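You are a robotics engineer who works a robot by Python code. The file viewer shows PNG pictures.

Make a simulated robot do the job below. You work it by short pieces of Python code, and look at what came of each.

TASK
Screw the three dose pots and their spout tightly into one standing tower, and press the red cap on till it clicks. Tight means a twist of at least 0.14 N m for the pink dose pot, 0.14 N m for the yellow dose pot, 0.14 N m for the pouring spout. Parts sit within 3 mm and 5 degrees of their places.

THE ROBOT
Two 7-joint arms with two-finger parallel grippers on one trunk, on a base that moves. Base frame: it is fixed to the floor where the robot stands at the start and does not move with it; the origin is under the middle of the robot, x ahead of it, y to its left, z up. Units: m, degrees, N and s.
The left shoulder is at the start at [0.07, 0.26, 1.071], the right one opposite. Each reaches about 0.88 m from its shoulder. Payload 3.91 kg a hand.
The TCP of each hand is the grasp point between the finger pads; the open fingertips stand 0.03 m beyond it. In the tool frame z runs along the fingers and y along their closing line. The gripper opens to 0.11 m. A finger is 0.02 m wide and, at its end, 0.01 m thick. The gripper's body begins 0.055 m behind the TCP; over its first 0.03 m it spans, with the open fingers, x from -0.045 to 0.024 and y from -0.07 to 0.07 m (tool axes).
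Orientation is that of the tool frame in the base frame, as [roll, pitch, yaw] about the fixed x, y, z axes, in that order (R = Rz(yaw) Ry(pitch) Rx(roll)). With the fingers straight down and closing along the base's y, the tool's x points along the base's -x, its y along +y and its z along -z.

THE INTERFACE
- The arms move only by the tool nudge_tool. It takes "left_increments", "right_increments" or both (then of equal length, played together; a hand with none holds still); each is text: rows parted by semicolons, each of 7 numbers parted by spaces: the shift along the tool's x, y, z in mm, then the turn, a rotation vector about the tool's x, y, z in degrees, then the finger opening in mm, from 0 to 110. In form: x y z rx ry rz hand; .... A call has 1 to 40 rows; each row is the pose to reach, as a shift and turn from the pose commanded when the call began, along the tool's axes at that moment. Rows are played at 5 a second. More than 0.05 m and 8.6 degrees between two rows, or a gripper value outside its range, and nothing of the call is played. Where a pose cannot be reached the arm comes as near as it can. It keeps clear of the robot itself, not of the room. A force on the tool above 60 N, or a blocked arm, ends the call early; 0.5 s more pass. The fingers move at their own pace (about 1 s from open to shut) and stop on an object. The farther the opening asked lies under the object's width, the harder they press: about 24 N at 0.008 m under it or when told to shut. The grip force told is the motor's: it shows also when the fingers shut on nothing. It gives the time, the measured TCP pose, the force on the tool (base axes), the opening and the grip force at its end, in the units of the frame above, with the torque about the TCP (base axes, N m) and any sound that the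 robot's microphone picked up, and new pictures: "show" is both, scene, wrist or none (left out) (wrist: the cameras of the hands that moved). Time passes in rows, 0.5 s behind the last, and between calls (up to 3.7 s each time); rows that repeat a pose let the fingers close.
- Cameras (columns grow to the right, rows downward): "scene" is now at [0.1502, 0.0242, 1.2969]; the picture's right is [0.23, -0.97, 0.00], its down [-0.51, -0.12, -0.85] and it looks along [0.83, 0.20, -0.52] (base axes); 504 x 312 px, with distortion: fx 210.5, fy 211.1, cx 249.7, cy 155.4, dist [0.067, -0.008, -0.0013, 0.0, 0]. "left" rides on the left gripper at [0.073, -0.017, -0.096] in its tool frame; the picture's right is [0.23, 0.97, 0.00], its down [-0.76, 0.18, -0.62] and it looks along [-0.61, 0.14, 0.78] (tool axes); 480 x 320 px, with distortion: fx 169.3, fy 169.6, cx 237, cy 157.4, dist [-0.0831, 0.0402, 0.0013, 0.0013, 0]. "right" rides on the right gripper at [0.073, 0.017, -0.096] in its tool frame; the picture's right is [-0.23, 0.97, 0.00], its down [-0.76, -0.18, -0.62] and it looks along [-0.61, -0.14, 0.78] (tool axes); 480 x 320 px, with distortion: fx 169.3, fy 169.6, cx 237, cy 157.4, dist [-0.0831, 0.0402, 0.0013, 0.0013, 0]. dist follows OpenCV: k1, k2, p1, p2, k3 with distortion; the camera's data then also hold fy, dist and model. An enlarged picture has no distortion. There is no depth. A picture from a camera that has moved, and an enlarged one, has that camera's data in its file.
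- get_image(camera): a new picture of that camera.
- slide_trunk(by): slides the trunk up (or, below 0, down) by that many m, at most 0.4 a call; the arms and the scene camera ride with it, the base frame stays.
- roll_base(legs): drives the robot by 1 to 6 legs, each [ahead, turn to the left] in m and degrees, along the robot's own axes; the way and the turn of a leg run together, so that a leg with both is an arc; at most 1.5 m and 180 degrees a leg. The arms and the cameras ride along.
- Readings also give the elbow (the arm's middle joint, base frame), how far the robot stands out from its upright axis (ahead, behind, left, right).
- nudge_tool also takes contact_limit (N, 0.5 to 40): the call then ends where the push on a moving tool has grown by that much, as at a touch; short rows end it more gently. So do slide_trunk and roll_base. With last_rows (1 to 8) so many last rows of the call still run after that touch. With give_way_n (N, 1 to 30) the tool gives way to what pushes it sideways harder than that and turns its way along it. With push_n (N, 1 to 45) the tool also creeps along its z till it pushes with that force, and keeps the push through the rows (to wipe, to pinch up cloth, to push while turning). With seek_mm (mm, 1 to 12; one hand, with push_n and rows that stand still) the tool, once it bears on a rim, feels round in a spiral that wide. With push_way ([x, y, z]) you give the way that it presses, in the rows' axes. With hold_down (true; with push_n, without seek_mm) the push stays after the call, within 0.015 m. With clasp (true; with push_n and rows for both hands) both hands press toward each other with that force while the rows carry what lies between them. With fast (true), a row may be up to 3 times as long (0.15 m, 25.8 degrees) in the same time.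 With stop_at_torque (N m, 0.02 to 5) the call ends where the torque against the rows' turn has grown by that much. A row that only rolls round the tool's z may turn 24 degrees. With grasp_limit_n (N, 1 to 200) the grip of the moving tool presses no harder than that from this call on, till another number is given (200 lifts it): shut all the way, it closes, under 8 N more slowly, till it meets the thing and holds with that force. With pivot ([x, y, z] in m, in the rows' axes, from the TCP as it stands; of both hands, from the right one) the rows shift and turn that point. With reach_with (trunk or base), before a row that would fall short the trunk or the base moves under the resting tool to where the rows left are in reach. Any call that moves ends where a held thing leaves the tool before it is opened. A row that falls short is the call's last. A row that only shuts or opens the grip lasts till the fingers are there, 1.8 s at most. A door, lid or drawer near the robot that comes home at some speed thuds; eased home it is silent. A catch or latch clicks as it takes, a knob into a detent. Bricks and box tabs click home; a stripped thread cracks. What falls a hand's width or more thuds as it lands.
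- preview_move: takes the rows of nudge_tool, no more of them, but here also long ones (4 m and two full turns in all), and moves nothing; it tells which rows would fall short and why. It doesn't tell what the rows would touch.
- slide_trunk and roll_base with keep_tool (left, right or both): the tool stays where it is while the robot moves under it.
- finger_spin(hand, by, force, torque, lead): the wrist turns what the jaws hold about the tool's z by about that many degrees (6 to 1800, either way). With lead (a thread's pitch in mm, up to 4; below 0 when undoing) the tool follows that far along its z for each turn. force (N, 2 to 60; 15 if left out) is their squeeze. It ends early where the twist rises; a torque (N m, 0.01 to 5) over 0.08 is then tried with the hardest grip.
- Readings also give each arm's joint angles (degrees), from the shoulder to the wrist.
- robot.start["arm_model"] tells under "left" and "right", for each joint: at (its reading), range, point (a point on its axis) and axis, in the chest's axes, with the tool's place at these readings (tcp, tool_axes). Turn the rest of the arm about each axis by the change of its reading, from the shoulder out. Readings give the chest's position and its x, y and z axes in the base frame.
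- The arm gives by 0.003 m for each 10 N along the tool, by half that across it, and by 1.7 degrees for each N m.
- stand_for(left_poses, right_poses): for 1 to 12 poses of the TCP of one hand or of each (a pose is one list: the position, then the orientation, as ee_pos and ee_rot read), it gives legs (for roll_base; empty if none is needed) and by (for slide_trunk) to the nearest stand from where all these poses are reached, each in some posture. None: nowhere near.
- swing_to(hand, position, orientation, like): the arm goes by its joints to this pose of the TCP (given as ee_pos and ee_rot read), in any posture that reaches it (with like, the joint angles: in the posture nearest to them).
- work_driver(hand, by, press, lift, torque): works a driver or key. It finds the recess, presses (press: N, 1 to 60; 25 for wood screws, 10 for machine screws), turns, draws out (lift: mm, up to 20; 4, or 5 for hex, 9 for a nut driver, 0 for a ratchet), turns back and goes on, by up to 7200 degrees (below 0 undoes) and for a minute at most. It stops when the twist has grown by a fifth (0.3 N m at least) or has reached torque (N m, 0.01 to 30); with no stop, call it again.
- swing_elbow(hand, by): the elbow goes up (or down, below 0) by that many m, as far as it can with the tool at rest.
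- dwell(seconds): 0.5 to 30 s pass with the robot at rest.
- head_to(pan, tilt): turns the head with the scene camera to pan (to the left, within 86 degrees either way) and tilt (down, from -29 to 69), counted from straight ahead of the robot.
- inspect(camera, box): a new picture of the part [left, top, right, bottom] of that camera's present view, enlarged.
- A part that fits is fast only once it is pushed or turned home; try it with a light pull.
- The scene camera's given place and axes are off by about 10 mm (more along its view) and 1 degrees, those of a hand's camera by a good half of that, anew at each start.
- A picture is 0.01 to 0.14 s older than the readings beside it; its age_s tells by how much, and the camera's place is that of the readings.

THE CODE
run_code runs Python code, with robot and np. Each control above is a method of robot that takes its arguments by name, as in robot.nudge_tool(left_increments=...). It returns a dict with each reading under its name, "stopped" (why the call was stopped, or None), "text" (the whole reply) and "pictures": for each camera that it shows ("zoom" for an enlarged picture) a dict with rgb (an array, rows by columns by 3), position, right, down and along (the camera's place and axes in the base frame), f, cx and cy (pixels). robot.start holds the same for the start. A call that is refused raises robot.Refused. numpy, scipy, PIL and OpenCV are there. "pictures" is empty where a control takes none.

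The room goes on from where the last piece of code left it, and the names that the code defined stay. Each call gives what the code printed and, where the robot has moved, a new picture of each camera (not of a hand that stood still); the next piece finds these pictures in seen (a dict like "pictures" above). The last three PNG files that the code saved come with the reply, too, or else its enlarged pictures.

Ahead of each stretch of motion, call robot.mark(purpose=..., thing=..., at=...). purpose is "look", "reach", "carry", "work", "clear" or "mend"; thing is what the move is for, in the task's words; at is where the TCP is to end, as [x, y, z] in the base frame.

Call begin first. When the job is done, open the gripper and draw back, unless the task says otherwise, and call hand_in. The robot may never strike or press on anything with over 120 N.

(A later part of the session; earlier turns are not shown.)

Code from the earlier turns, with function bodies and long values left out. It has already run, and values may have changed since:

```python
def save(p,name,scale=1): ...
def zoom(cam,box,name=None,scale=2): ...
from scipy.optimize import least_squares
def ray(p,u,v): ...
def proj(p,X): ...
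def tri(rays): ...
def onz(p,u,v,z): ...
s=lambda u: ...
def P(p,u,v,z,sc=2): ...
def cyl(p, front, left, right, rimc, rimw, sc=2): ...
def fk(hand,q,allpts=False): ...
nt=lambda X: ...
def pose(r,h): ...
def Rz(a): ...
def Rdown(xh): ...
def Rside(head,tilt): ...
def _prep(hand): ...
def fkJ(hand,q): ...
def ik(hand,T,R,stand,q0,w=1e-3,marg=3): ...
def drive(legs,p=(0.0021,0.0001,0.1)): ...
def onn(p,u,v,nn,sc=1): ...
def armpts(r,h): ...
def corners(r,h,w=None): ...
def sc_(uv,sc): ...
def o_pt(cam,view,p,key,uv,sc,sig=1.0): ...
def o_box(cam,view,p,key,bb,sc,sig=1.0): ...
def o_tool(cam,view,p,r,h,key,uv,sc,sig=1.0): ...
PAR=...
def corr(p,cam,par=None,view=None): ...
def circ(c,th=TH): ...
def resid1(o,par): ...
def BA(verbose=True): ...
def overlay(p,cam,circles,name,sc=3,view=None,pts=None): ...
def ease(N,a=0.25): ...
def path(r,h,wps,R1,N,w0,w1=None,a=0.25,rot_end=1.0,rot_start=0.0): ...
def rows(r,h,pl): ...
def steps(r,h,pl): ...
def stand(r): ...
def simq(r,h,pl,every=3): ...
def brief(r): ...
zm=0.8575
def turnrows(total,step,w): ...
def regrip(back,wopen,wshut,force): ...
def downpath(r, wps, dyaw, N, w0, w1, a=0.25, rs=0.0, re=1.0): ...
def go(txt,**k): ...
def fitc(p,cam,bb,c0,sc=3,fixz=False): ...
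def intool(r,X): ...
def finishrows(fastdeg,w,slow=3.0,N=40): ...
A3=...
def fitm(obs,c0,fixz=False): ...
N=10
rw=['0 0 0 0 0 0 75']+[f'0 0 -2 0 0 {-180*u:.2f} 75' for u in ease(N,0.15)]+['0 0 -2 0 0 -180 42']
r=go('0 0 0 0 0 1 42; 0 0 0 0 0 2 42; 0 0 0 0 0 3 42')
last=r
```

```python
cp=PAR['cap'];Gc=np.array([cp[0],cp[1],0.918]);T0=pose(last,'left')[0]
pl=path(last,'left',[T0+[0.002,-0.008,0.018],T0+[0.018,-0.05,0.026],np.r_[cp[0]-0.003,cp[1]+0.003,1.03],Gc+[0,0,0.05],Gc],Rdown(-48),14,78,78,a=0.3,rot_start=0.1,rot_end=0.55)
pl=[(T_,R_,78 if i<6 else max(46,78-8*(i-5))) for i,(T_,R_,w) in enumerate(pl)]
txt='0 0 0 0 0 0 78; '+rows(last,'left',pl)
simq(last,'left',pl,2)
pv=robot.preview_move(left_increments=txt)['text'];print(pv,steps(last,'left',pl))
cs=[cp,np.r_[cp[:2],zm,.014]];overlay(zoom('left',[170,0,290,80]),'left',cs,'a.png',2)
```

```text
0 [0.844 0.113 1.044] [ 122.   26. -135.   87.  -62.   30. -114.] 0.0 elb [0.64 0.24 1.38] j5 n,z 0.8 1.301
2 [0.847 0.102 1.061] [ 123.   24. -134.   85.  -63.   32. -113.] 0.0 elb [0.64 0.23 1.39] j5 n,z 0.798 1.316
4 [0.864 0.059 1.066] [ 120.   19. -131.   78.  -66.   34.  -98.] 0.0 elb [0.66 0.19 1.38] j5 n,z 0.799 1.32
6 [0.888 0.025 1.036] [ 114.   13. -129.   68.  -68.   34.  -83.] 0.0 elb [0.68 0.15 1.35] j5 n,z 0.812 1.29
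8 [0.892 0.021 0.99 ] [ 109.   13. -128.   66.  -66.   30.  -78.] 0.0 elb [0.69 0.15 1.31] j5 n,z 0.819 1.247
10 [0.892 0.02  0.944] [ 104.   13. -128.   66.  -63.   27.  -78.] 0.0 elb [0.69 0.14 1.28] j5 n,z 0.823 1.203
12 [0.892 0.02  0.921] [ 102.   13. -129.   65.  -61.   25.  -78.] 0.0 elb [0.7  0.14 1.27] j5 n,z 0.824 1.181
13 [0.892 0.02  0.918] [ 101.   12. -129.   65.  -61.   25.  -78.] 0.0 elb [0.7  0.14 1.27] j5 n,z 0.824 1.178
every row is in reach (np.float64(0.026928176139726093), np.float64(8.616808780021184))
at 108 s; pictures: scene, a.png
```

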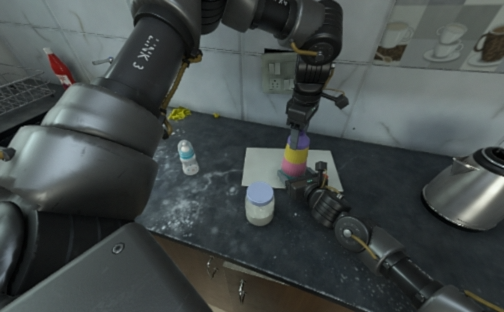

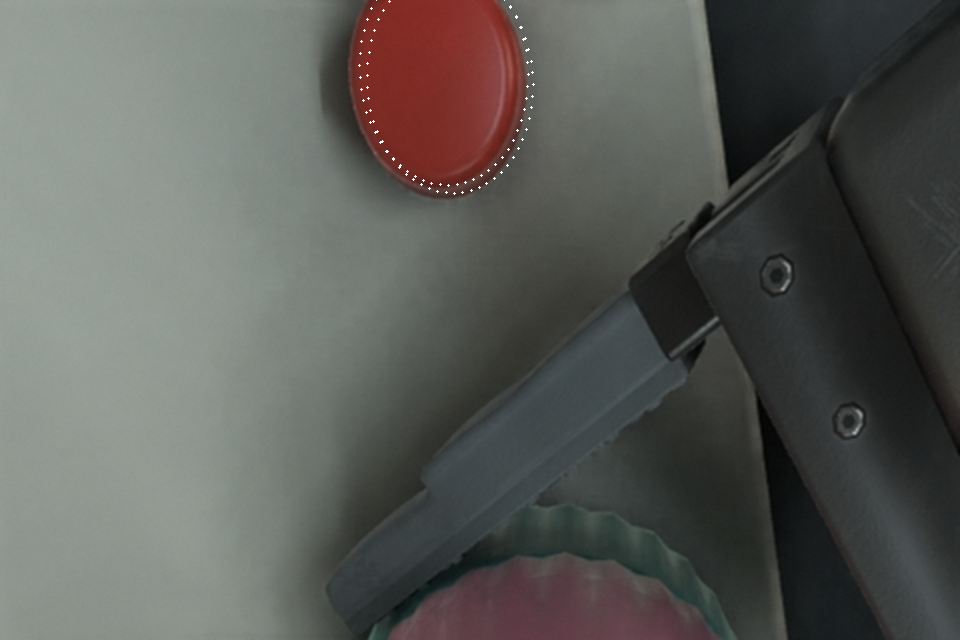

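```python
Gc=np.array([cp[0]+0.0007,cp[1]+0.0005,0.918])
pl=path(last,'left',[T0+[0.002,-0.008,0.022],T0+[0.022,-0.05,0.038],np.r_[cp[0]-0.002,cp[1]+0.003,1.05],Gc+[0,0,0.06],Gc],Rdown(-40),17,78,78,a=0.3,rot_start=0.08,rot_end=0.55)
pl=[(T_,R_,78 if i<5 else max(46,78-8*(i-4))) for i,(T_,R_,w) in enumerate(pl)]
for T_,R_,w in pl[:10]: print(T_,w)
txt='0 0 0 0 0 0 78; '+rows(last,'left',pl)
pv=robot.preview_move(left_increments=txt)['text'];print(pv,steps(last,'left',pl))
if 'every row' in pv:
    robot.mark(purpose="reach",thing="red cap",at=Gc.tolist())
    r=go(txt)
    if r:
        last=r;brief(r)
        V14={'L':zoom('left',[170,60,320,175]),'S':zoom('scene',[272,118,325,162])};V14r=last;overlay(V14['L'],'left',cs,'a.png')
        overlay(V14['S'],'scene',[np.r_[A3,1.0065+h,r_] for h,r_ in [(0,.0305),(.0135,.0305),(.0485,.0106)]],'b.png')
```

```text
[0.844  0.1132 1.0432] 78
[0.8443 0.1115 1.0503] 78
[0.8455 0.1075 1.0602] 78
[0.8485 0.0989 1.0681] 78
[0.8568 0.0813 1.0757] 78
[0.8672 0.0614 1.0787] 70
[0.8789 0.0413 1.0709] 62
[0.8887 0.0256 1.0562] 54
[0.8911 0.0225 1.0398] 46
[0.8922 0.0215 1.0181] 46
every row is in reach (np.float64(0.024596226985919192), np.float64(8.224584801240137))
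t: 111.9
left_ee_pos: [0.8907, 0.0215, 0.9168]
left_ee_rot: [179.8, 0.0, -40.4]
left_wrist_force: [0.0, -0.3, -0.5]
left_ft_torque: [0.0, 0.0, -0.01]
left_gripper_width: 0.0454
left_grasp_force: 0.0
left_joint angles: [99.8, 13.9, -123.7, 64.1, -65.2, 21.9, -72.6]
left_elbow: [0.6972, 0.1494, 1.2591]
right_ee_pos: [0.8338, 0.1023, 0.8883]
right_ee_rot: [-179.6, -73.2, 53.6]
right_wrist_force: [-0.4, 0.7, 0.6]
right_ft_torque: [-0.05, -0.02, -0.02]
right_gripper_width: 0.0812
right_grasp_force: 24.6
right_joint angles: [54.7, -12.8, -85.6, 57.3, -0.4, -14.3, -122.9]
right_elbow: [0.5756, -0.3142, 1.0034]
left joints allow a turn about the tool's z of: [110.0, -250.0]
robot x, y, heading: [0.2269, -0.1331, -5.6]
chest position: [0.2285, -0.1321, 1.2119]
stops so far: 1
at 112 s; pictures: scene, left, a.png, b.png
```

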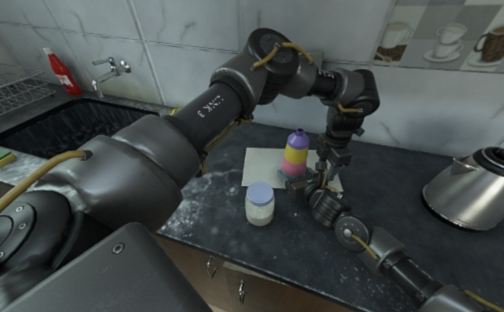

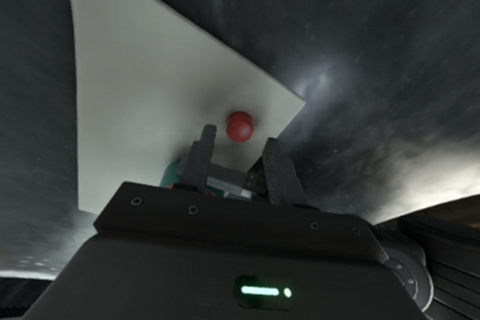

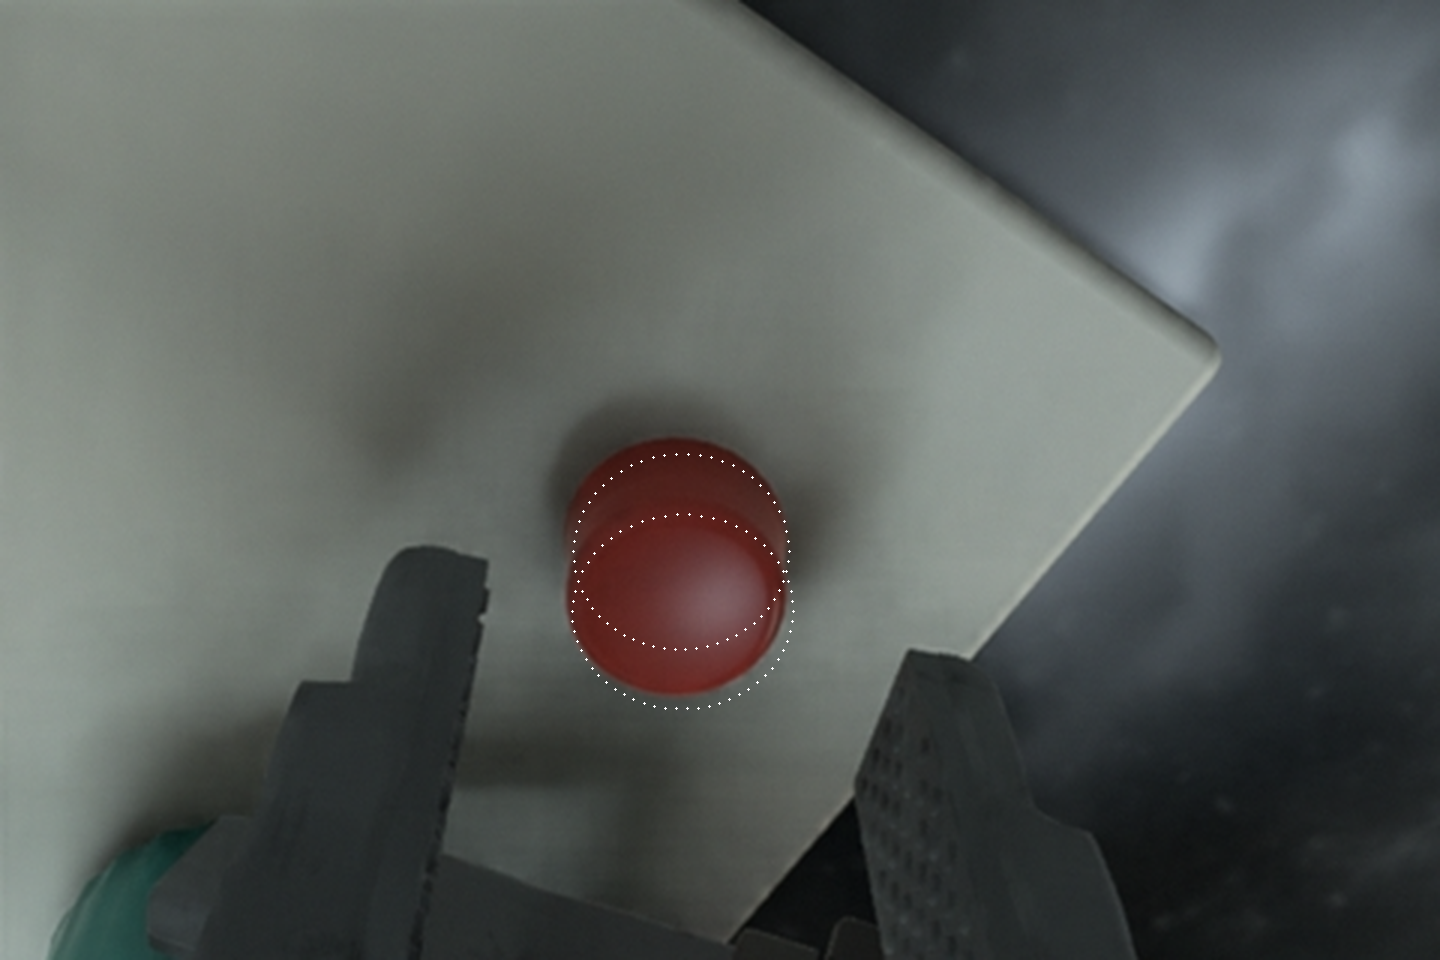

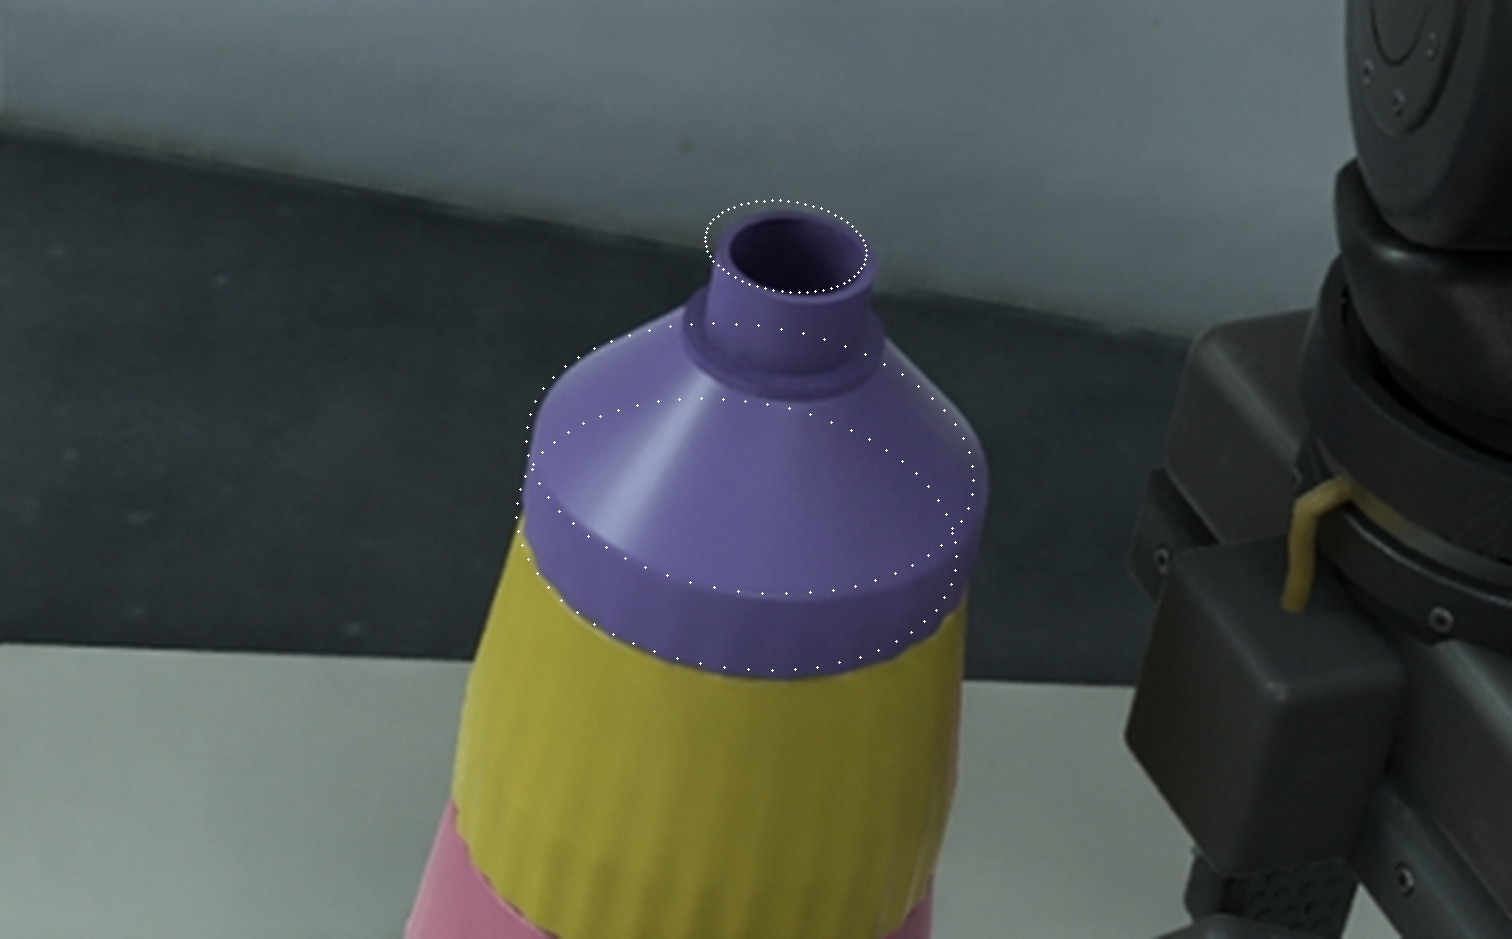

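```python
X,e=fitm([(V14['L'],'left',(566,788,None,694))],cp,1);print(X,e,intool(last,X))
G=np.r_[X[:2],zm+0.034]
robot.mark(purpose="reach",thing="red cap",at=G.tolist())
pl=path(last,'left',[G+[0,0,0.014],G],None,6,46,42,a=0.35)
txt=rows(last,'left',pl);pv=robot.preview_move(left_increments=txt)['text'];print(pv)
if 'every row' in pv:
    r=go(txt);last=r;brief(r)
    p=zoom('left',[190,100,300,185]);T,R=pose(last,'left')
    overlay(p,'left',[np.r_[T[:2],cp[2:]],np.r_[T[:2],zm,.014]],'a.png')
```

```text
[0.8945 0.0199 0.8732] [-0.1  0.1  0.   0. ] [ 3.9371 -1.4195 43.6348]
every row is in reach
t: 113.3
left_ee_pos: [0.8945, 0.0196, 0.8924]
left_ee_rot: [179.8, 0.1, -40.4]
left_wrist_force: [-0.9, -0.2, -0.1]
left_ft_torque: [-0.03, 0.02, -0.02]
left_gripper_width: 0.0424
left_grasp_force: 0.2
left_joint angles: [96.9, 12.5, -124.7, 60.6, -63.4, 21.7, -73.6]
left_elbow: [0.7027, 0.142, 1.2402]
right_ee_pos: [0.8338, 0.1024, 0.8883]
right_ee_rot: [-179.6, -73.2, 53.6]
right_wrist_force: [0.3, -0.3, -1.2]
right_ft_torque: [-0.05, 0.02, -0.01]
right_gripper_width: 0.0812
right_grasp_force: 23.6
right_joint angles: [54.7, -12.8, -85.6, 57.3, -0.4, -14.3, -122.9]
right_elbow: [0.5756, -0.3142, 1.0034]
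left joints allow a turn about the tool's z of: [110.0, -260.0]
robot x, y, heading: [0.2269, -0.1331, -5.6]
chest position: [0.2285, -0.132, 1.2119]
stops so far: 1
at 113 s; pictures: scene, left, a.png
```

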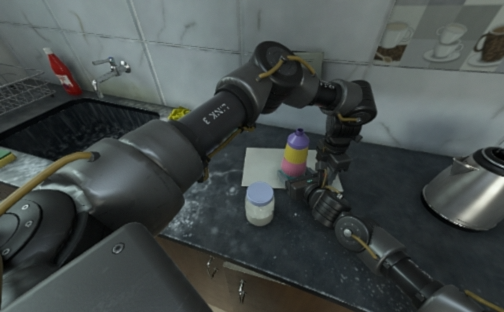

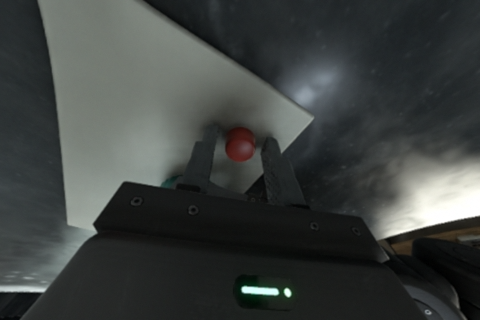

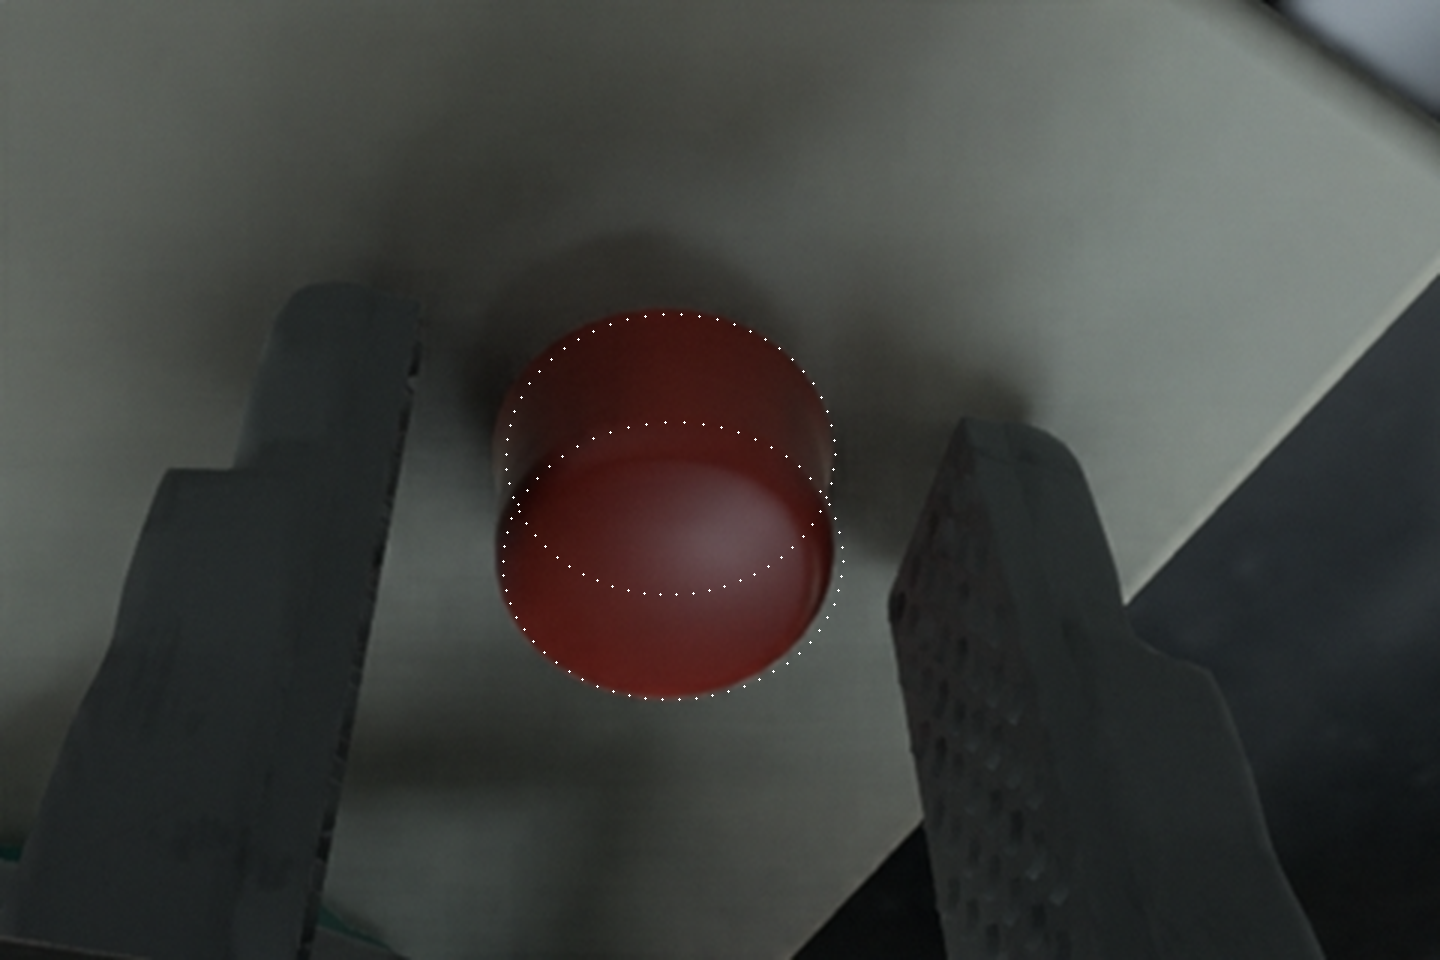

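```python
r=go('0 0 0 0 0 0 10',grasp_limit_n=24);last=r
print(r['left_ee_pos'],r['left_gripper_width'],r['left_grasp_force'],r['left_wrist_force'],r['stopped'])
if 0.022<r['left_gripper_width']<0.03 and r['left_grasp_force']>8:
    G=pose(last,'left')[0];A5=np.array([0.8428,0.1130]);H=np.r_[A5,1.098]
    pl=path(last,'left',[G+[0,0,0.13],np.r_[G[:2]+[-0.008,0.015],1.083],np.r_[A5+[0.018,-0.032],1.099],H],Rdown(-40),15,10,10,a=0.3)
    robot.mark(purpose="carry",thing="red cap",at=H.tolist())
    r=go(rows(last,'left',pl));last=r;brief(r)
    V15={'S':zoom('scene',[276,108,328,148]),'L':zoom('left',[185,85,300,180])};V15r=last
    T,R=pose(last,'left')
    cs=[np.r_[A5,1.0058+h,r_] for h,r_ in [(0,.0305),(.0135,.0305),(.0485,.0106)]]+[np.r_[T[:2],T[2]-0.035+h,r_] for h,r_ in [(0,.0145),(.0157,.0134)]]
    overlay(V15['S'],'scene',cs,'b.png');overlay(V15['L'],'left',cs,'c.png')
```

```text
[0.8948, 0.0196, 0.892] 0.0274 23.9 [-0.2, 0.2, -0.4] None
t: 117.5
left_ee_pos: [0.8422, 0.1122, 1.0989]
left_ee_rot: [-179.6, -0.2, -39.9]
left_wrist_force: [-0.7, 0.4, -0.1]
left_ft_torque: [0.0, -0.01, -0.03]
left_gripper_width: 0.0274
left_grasp_force: 23.7
left_joint angles: [124.0, 27.7, -125.9, 84.0, -74.9, 31.0, -73.4]
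left_elbow: [0.6373, 0.2441, 1.389]
right_ee_pos: [0.8337, 0.1025, 0.8883]
right_ee_rot: [-179.6, -73.3, 53.6]
right_wrist_force: [0.5, 1.1, -0.2]
right_ft_torque: [-0.02, 0.03, 0.0]
right_gripper_width: 0.0812
right_grasp_force: 24.2
right_joint angles: [54.8, -12.8, -85.5, 57.5, -0.4, -14.4, -122.9]
right_elbow: [0.5756, -0.3142, 1.0034]
left joints allow a turn about the tool's z of: [100.0, -240.0]
robot x, y, heading: [0.2269, -0.1331, -5.6]
chest position: [0.2299, -0.1322, 1.2112]
stops so far: 1
at 117 s; pictures: scene, left, b.png, c.png
```

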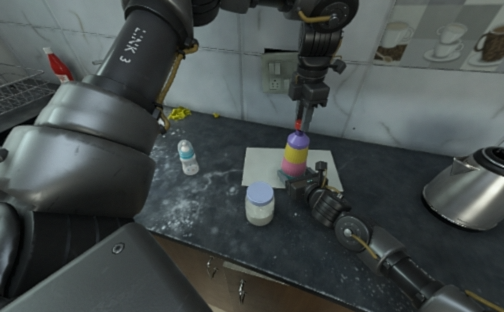

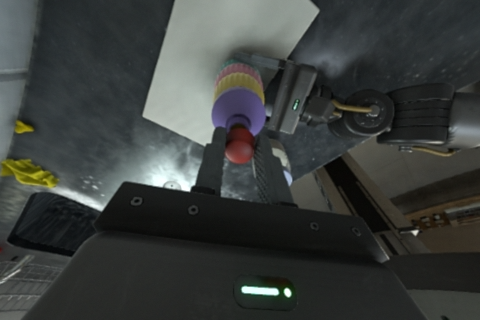

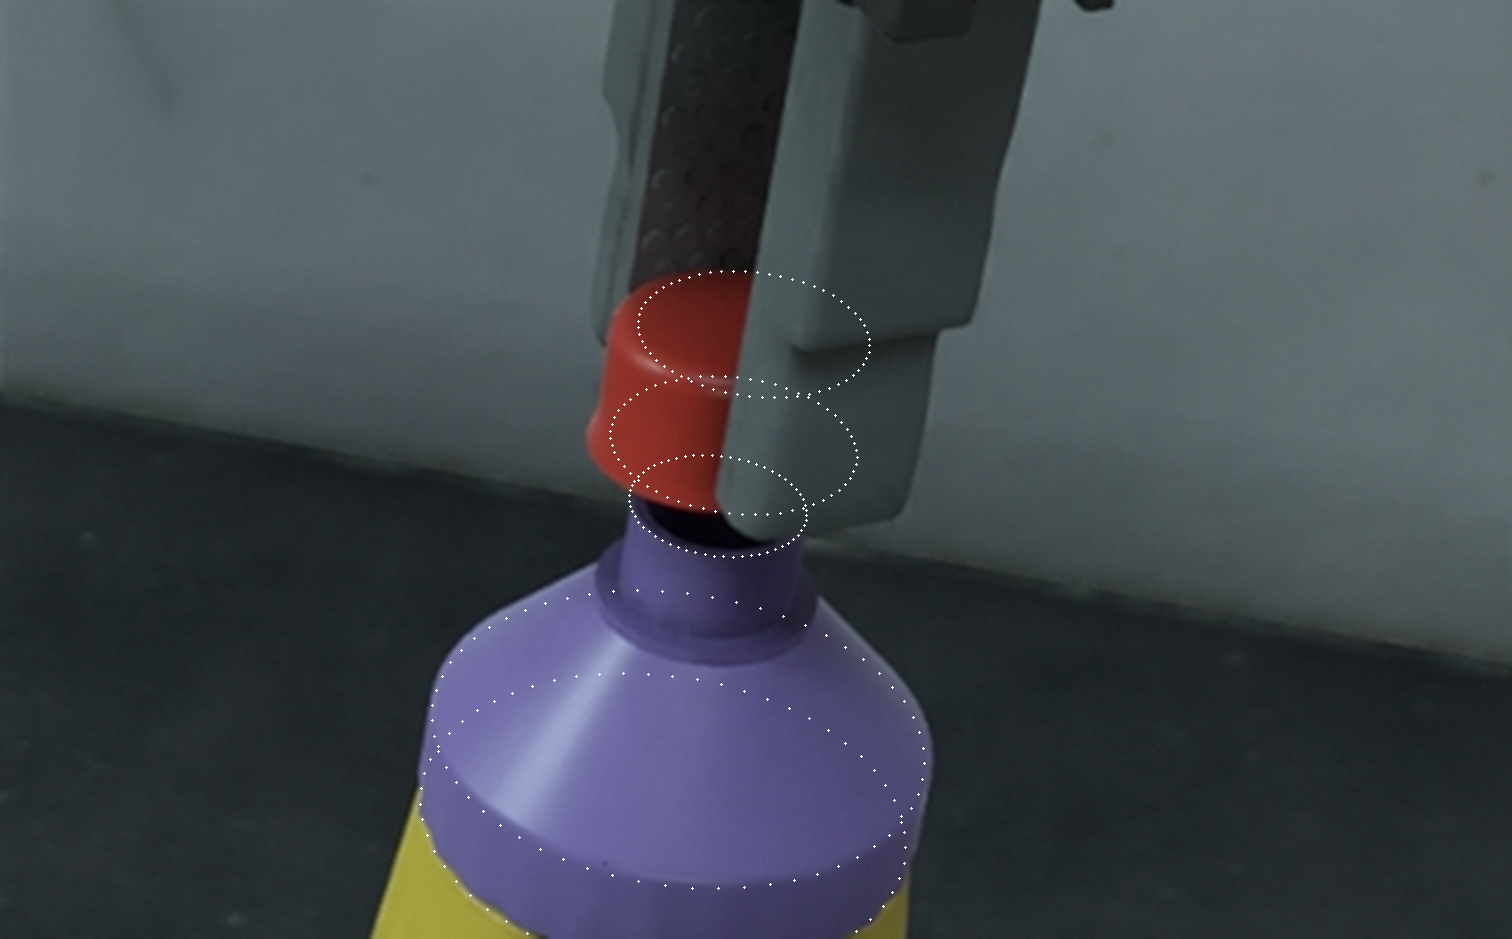

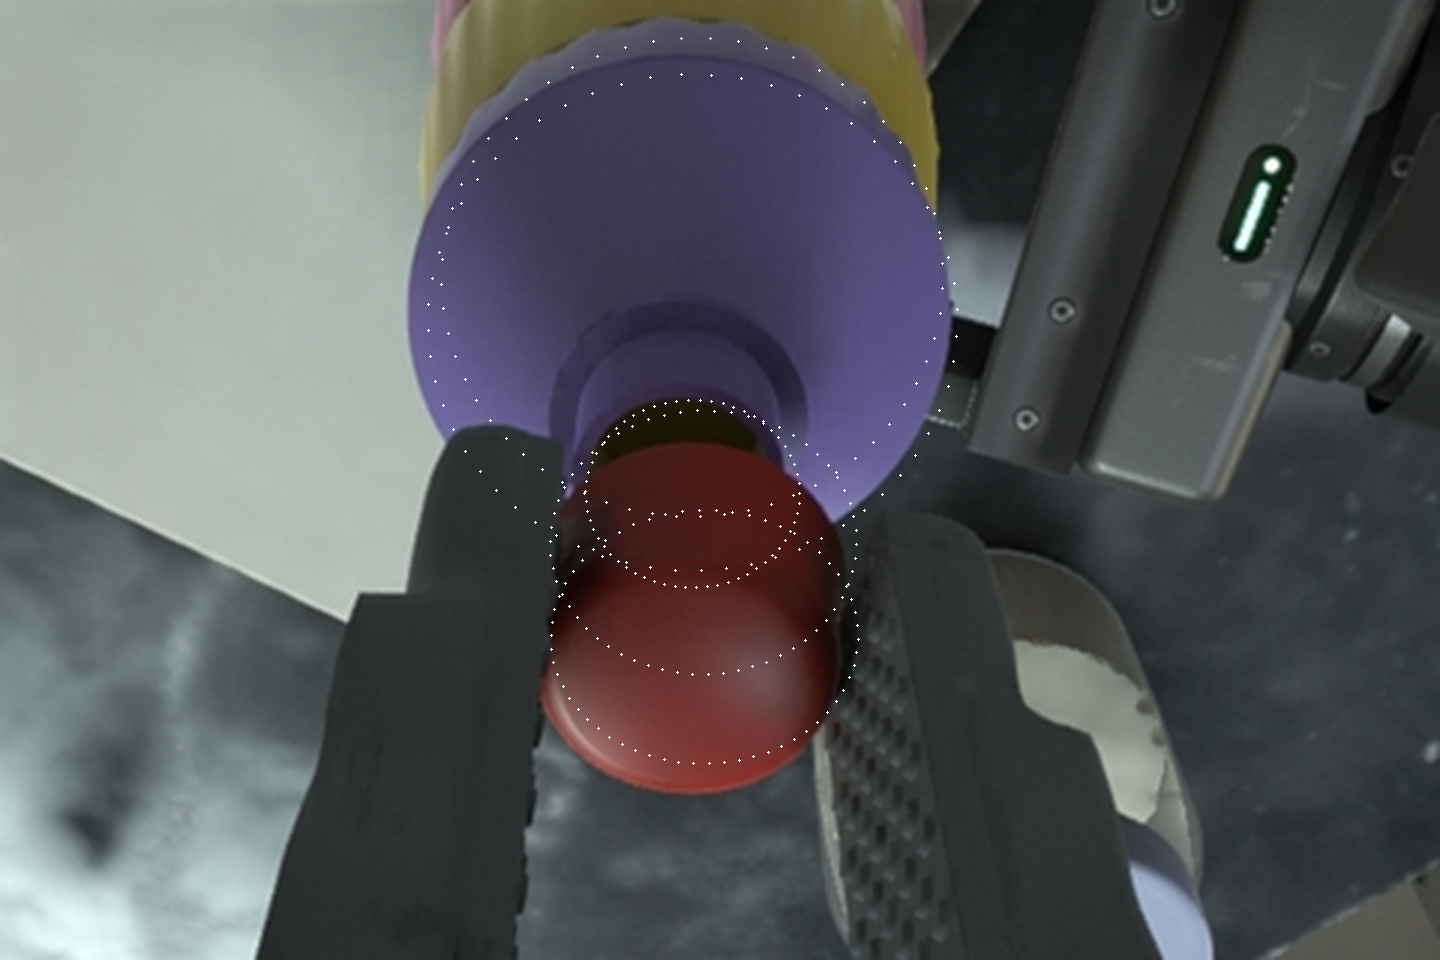

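```python
# relative fit: each camera gets a free small shift, the cap and the nozzle are fitted together
def bbres(p_,cam,c,bb,sh):
    uv=proj(corr(p_,cam),circ(c)+sh);dat=sc_([np.nan if b_ is None else b_ for b_ in bb],3)
    e=np.array([uv[:,0].min(),uv[:,0].max(),uv[:,1].min(),uv[:,1].max()])-dat;return e[~np.isnan(e)]
def f(x):
    nz=x[:3];d=x[3:6];sh=x[6:9];c=nz+d;Z=np.zeros(3)
    return np.r_[bbres(V15['S'],'scene',np.r_[nz,.0106],(629,807,None,556),Z),
      bbres(V15['S'],'scene',np.r_[nz-[0,0,.012],.0133],(595,818,None,None),Z),
      bbres(V15['S'],'scene',np.r_[c,.0147],(587,None,None,512),Z),bbres(V15['S'],'scene',np.r_[c+[0,0,.015],.0136],(609,None,271,None),Z),
      bbres(V15['L'],'left',np.r_[nz,.0106],(573,785,385,None),sh),bbres(V15['L'],'left',np.r_[nz-[0,0,.035],.0311],(409,951,56,None),sh),
      bbres(V15['L'],'left',np.r_[c,.0147],(None,846,442,None),sh),bbres(V15['L'],'left',np.r_[c+[0,0,.015],.0134],(540,839,None,794),sh),
      (nz[2]-1.0543)/.001,sh/.002,(c[2]-(T[2]-0.0347))/.001]
so=least_squares(f,np.r_[A5,1.0543,0,0,.01,0,0,0],x_scale=.001);print(so.x,so.fun.round(1))
print(np.sqrt(np.diag(np.linalg.inv(so.jac.T@so.jac))))
dcap=so.x[3:6]
```

```text
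[ 0.8441  0.1133  1.0536 -0.0044  0.0009  0.0113  0.0003  0.0004  0.0002] [ 0.5  0.4 -0.3  0.1 -1.1 -0.6  0.1  0.7  0.2 -0.4  0.3  0.3  0.4 -0.  -0.3 -0.5  0.8 -0.7  1.  -0.8 -0.7  0.2  0.2  0.1  0.7]
[0.0009 0.0004 0.0006 0.0003 0.0002 0.0004 0.0009 0.0004 0.0009]
at 117 s; pictures: none, as the robot has not moved
```

```python
A6=T[:2]-dcap[:2]
robot.mark(purpose="carry",thing="red cap",at=[*A6.tolist(),1.078])
pl=path(last,'left',[np.r_[A6,T[2]-0.008]],None,4,10,10,a=0.35)
r=go(rows(last,'left',pl));last=r;print(r['stopped'],r['left_ee_pos'],r['left_ee_rot'],r['left_wrist_force'])
V16={'S':zoom('scene',[276,108,328,148]),'L':zoom('left',[185,85,300,180])}
nz=so.x[:3]
cs=[np.r_[nz,.0106],np.r_[nz-[0,0,.012],.0133],np.r_[nz-[0,0,.035],.0311],np.r_[nz+[0,0,.0033],.0147],np.r_[nz+[0,0,.0183],.0135]]
overlay(V16['S'],'scene',cs,'b.png');overlay(V16['L'],'left',cs,'c.png')
```

```text
None [0.8463, 0.1107, 1.0908] [-179.6, -0.2, -39.9] [0.7, 0.3, -0.2]
at 118 s; pictures: scene, left, b.png, c.png
```

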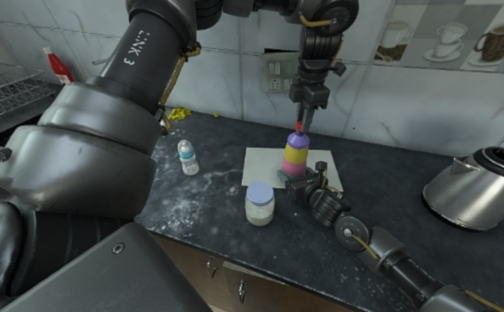

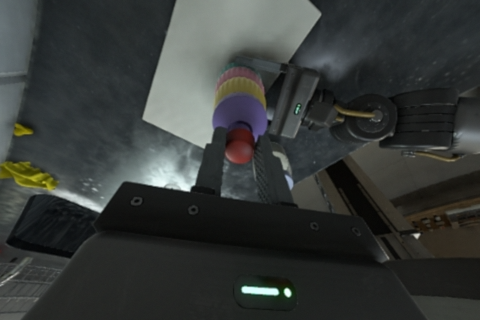

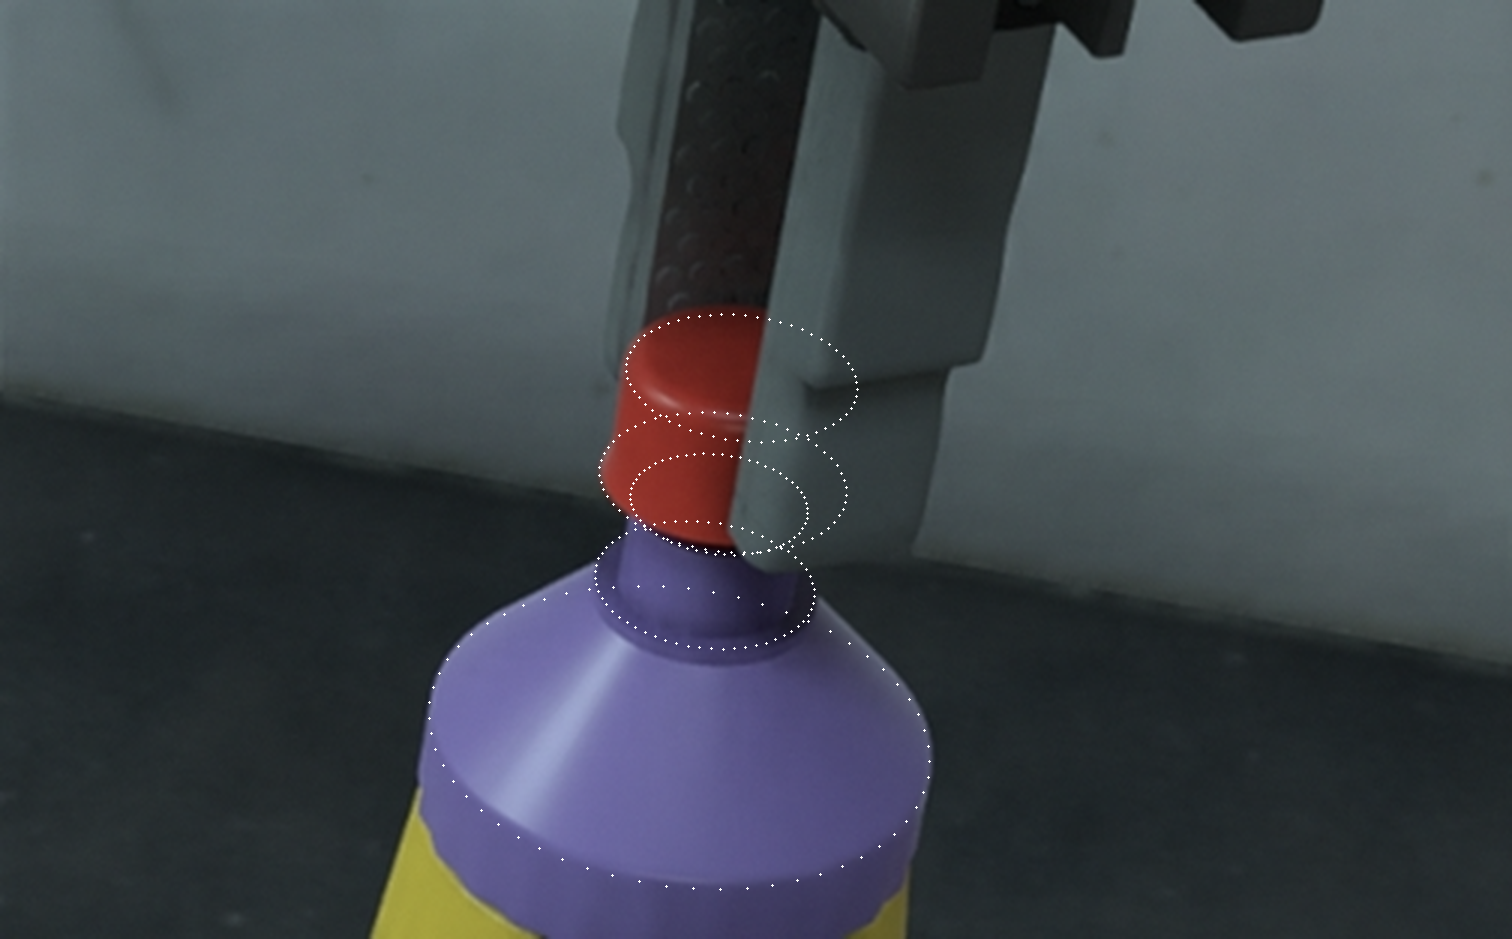

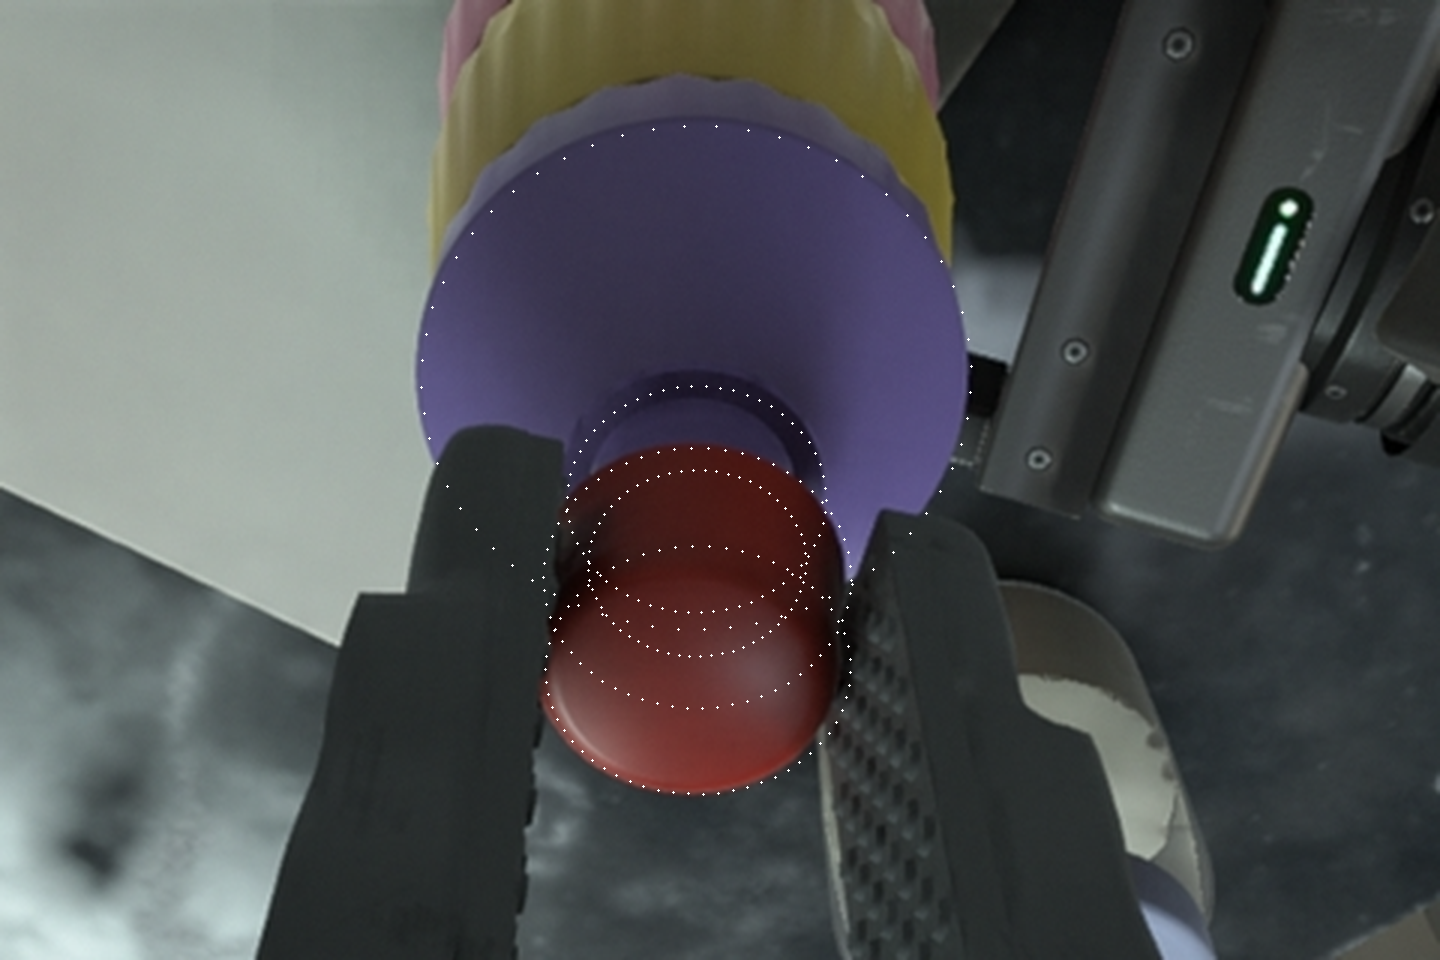

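```python
robot.mark(purpose="work",thing="red cap",at=[0.8463,0.1107,1.074])
r=go('; '.join(f'0.2 0 {z_:.1f} 0 0 0 10' for z_ in np.arange(2,21,2)),contact_limit=5);last=r;brief(r)
zoom('scene',[276,108,328,148],'b.png',2);
```

```text
t: 121.0
left_ee_pos: [0.8463, 0.1123, 1.0752]
left_ee_rot: [-179.6, -0.2, -39.9]
left_wrist_force: [0.6, 0.0, 0.6]
left_ft_torque: [0.03, 0.01, -0.02]
left_gripper_width: 0.0271
left_grasp_force: 24.0
left_joint angles: [121.4, 27.7, -125.8, 83.7, -73.3, 29.0, -72.8]
left_elbow: [0.6419, 0.2448, 1.3781]
right_ee_pos: [0.8337, 0.1025, 0.8882]
right_ee_rot: [-179.7, -73.4, 53.9]
right_wrist_force: [0.7, -0.3, -0.2]
right_ft_torque: [-0.08, -0.05, 0.01]
right_gripper_width: 0.0812
right_grasp_force: 23.9
right_joint angles: [54.8, -12.8, -85.6, 57.3, -0.4, -14.3, -122.9]
right_elbow: [0.5756, -0.3142, 1.0034]
left joints allow a turn about the tool's z of: [100.0, -240.0]
robot x, y, heading: [0.2269, -0.1331, -5.6]
chest position: [0.2296, -0.1324, 1.2112]
stops so far: 1
stopped in row 10 (left hand): the force on the tool changed by as much as was asked; the commanded pose now lies on the row's line, as far along as the tool got
at 121 s; pictures: scene, left, b.png
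```

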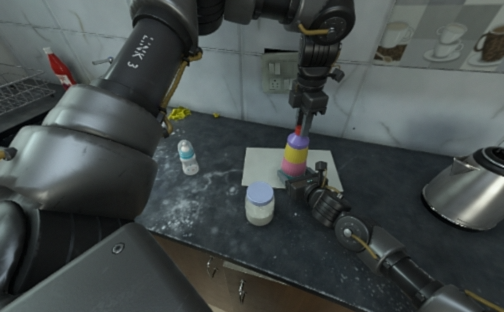

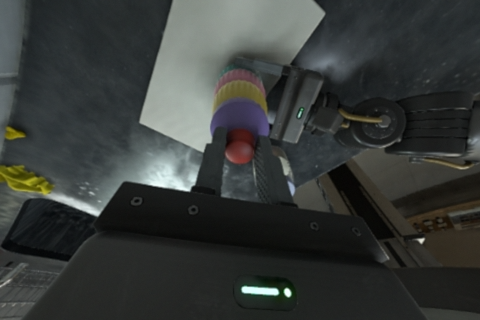

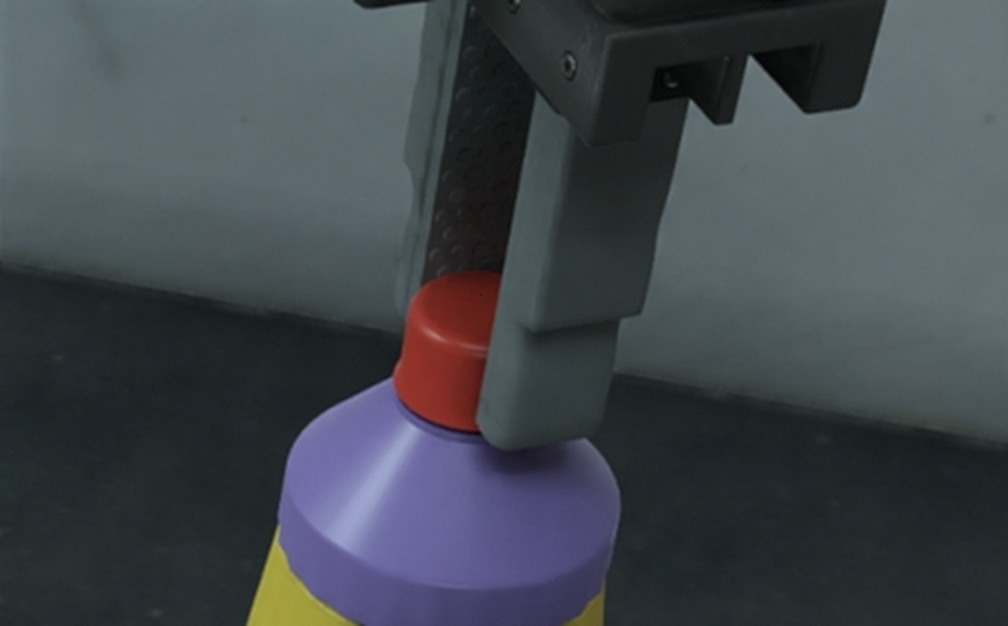

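```python
r=go('; '.join(['0 0 0 0 0 0 10']*6),push_n=20);last=r;brief(r)
zoom('scene',[276,108,328,148],'b.png',2);
```

```text
t: 122.3
left_ee_pos: [0.8453, 0.1098, 1.0737]
left_ee_rot: [-179.5, -0.3, -39.9]
left_wrist_force: [-2.4, 1.3, 18.5]
left_mean force: [-1.37, 1.06, 13.76]
left_ft_torque: [0.08, 0.12, -0.01]
left_gripper_width: 0.027
left_grasp_force: 24.2
left_joint angles: [120.9, 27.8, -125.7, 83.7, -73.1, 28.5, -72.7]
left_elbow: [0.6413, 0.2444, 1.3718]
right_ee_pos: [0.8336, 0.1022, 0.888]
right_ee_rot: [-179.7, -73.5, 53.8]
right_wrist_force: [2.2, 0.3, 0.2]
right_mean force: [2.32, 0.66, -0.03]
right_ft_torque: [-0.01, -0.05, 0.05]
right_gripper_width: 0.0812
right_grasp_force: 24.1
right_joint angles: [54.7, -13.0, -85.6, 56.9, -0.3, -14.0, -122.9]
right_elbow: [0.5804, -0.3147, 1.0071]
left joints allow a turn about the tool's z of: [110.0, -240.0]
robot x, y, heading: [0.2269, -0.1331, -5.6]
chest position: [0.2269, -0.1324, 1.2121]
heard: snap
stops so far: 1
at 122 s; pictures: scene, b.png
```

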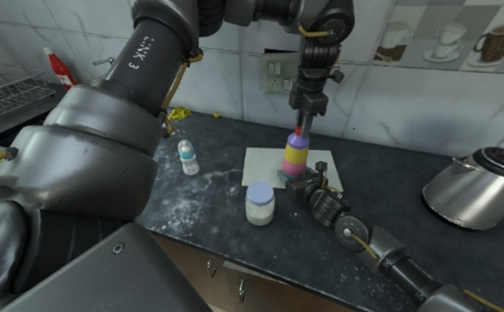

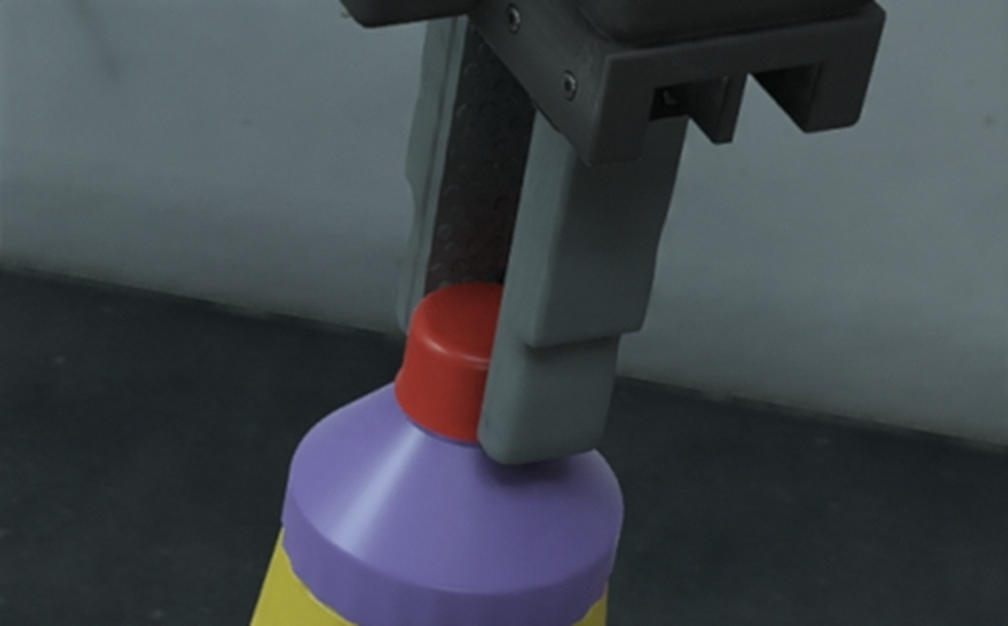

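```python
r=robot.dwell(seconds=0.5);last=r;print(r['left_ee_pos'],r['left_mean force'],r['right_mean force'])
for i in range(3):
    Fz=r['left_mean force'][2]+0.2
    if Fz<-1.4: break
    dz=max(Fz,0)*0.28+0.7
    r=go('; '.join([f'0 0 {-dz/2:.2f} 0 0 0 10']+[f'0 0 {-dz:.2f} 0 0 0 10']*4));last=r
    print(round(dz,2),r['left_ee_pos'],r['left_mean force'],r['left_wrist_force'],r['right_mean force'],r.get('heard'),r['stopped'])
    if r['left_ee_pos'][2]>1.077: break
zoom('scene',[276,108,328,148],'b.png',2);
```

```text
[0.8452, 0.1097, 1.0737] [-1.33, 1.58, 18.38] [3.22, 0.31, 0.18]
5.9 [0.8454, 0.1096, 1.074] [-0.68, 1.14, 6.77] [0.0, 1.3, 7.0] [0.26, -0.95, 0.21] None None
2.65 [0.8458, 0.1106, 1.0732] [-0.34, 0.27, 0.44] [-1.3, 0.1, 0.8] [-0.07, -0.64, 0.38] None None
0.88 [0.8469, 0.1098, 1.0748] [-1.49, 0.62, 2.85] [-1.6, 1.5, 2.6] [1.3, -0.53, 0.47] None None
at 127 s; pictures: scene, b.png
```

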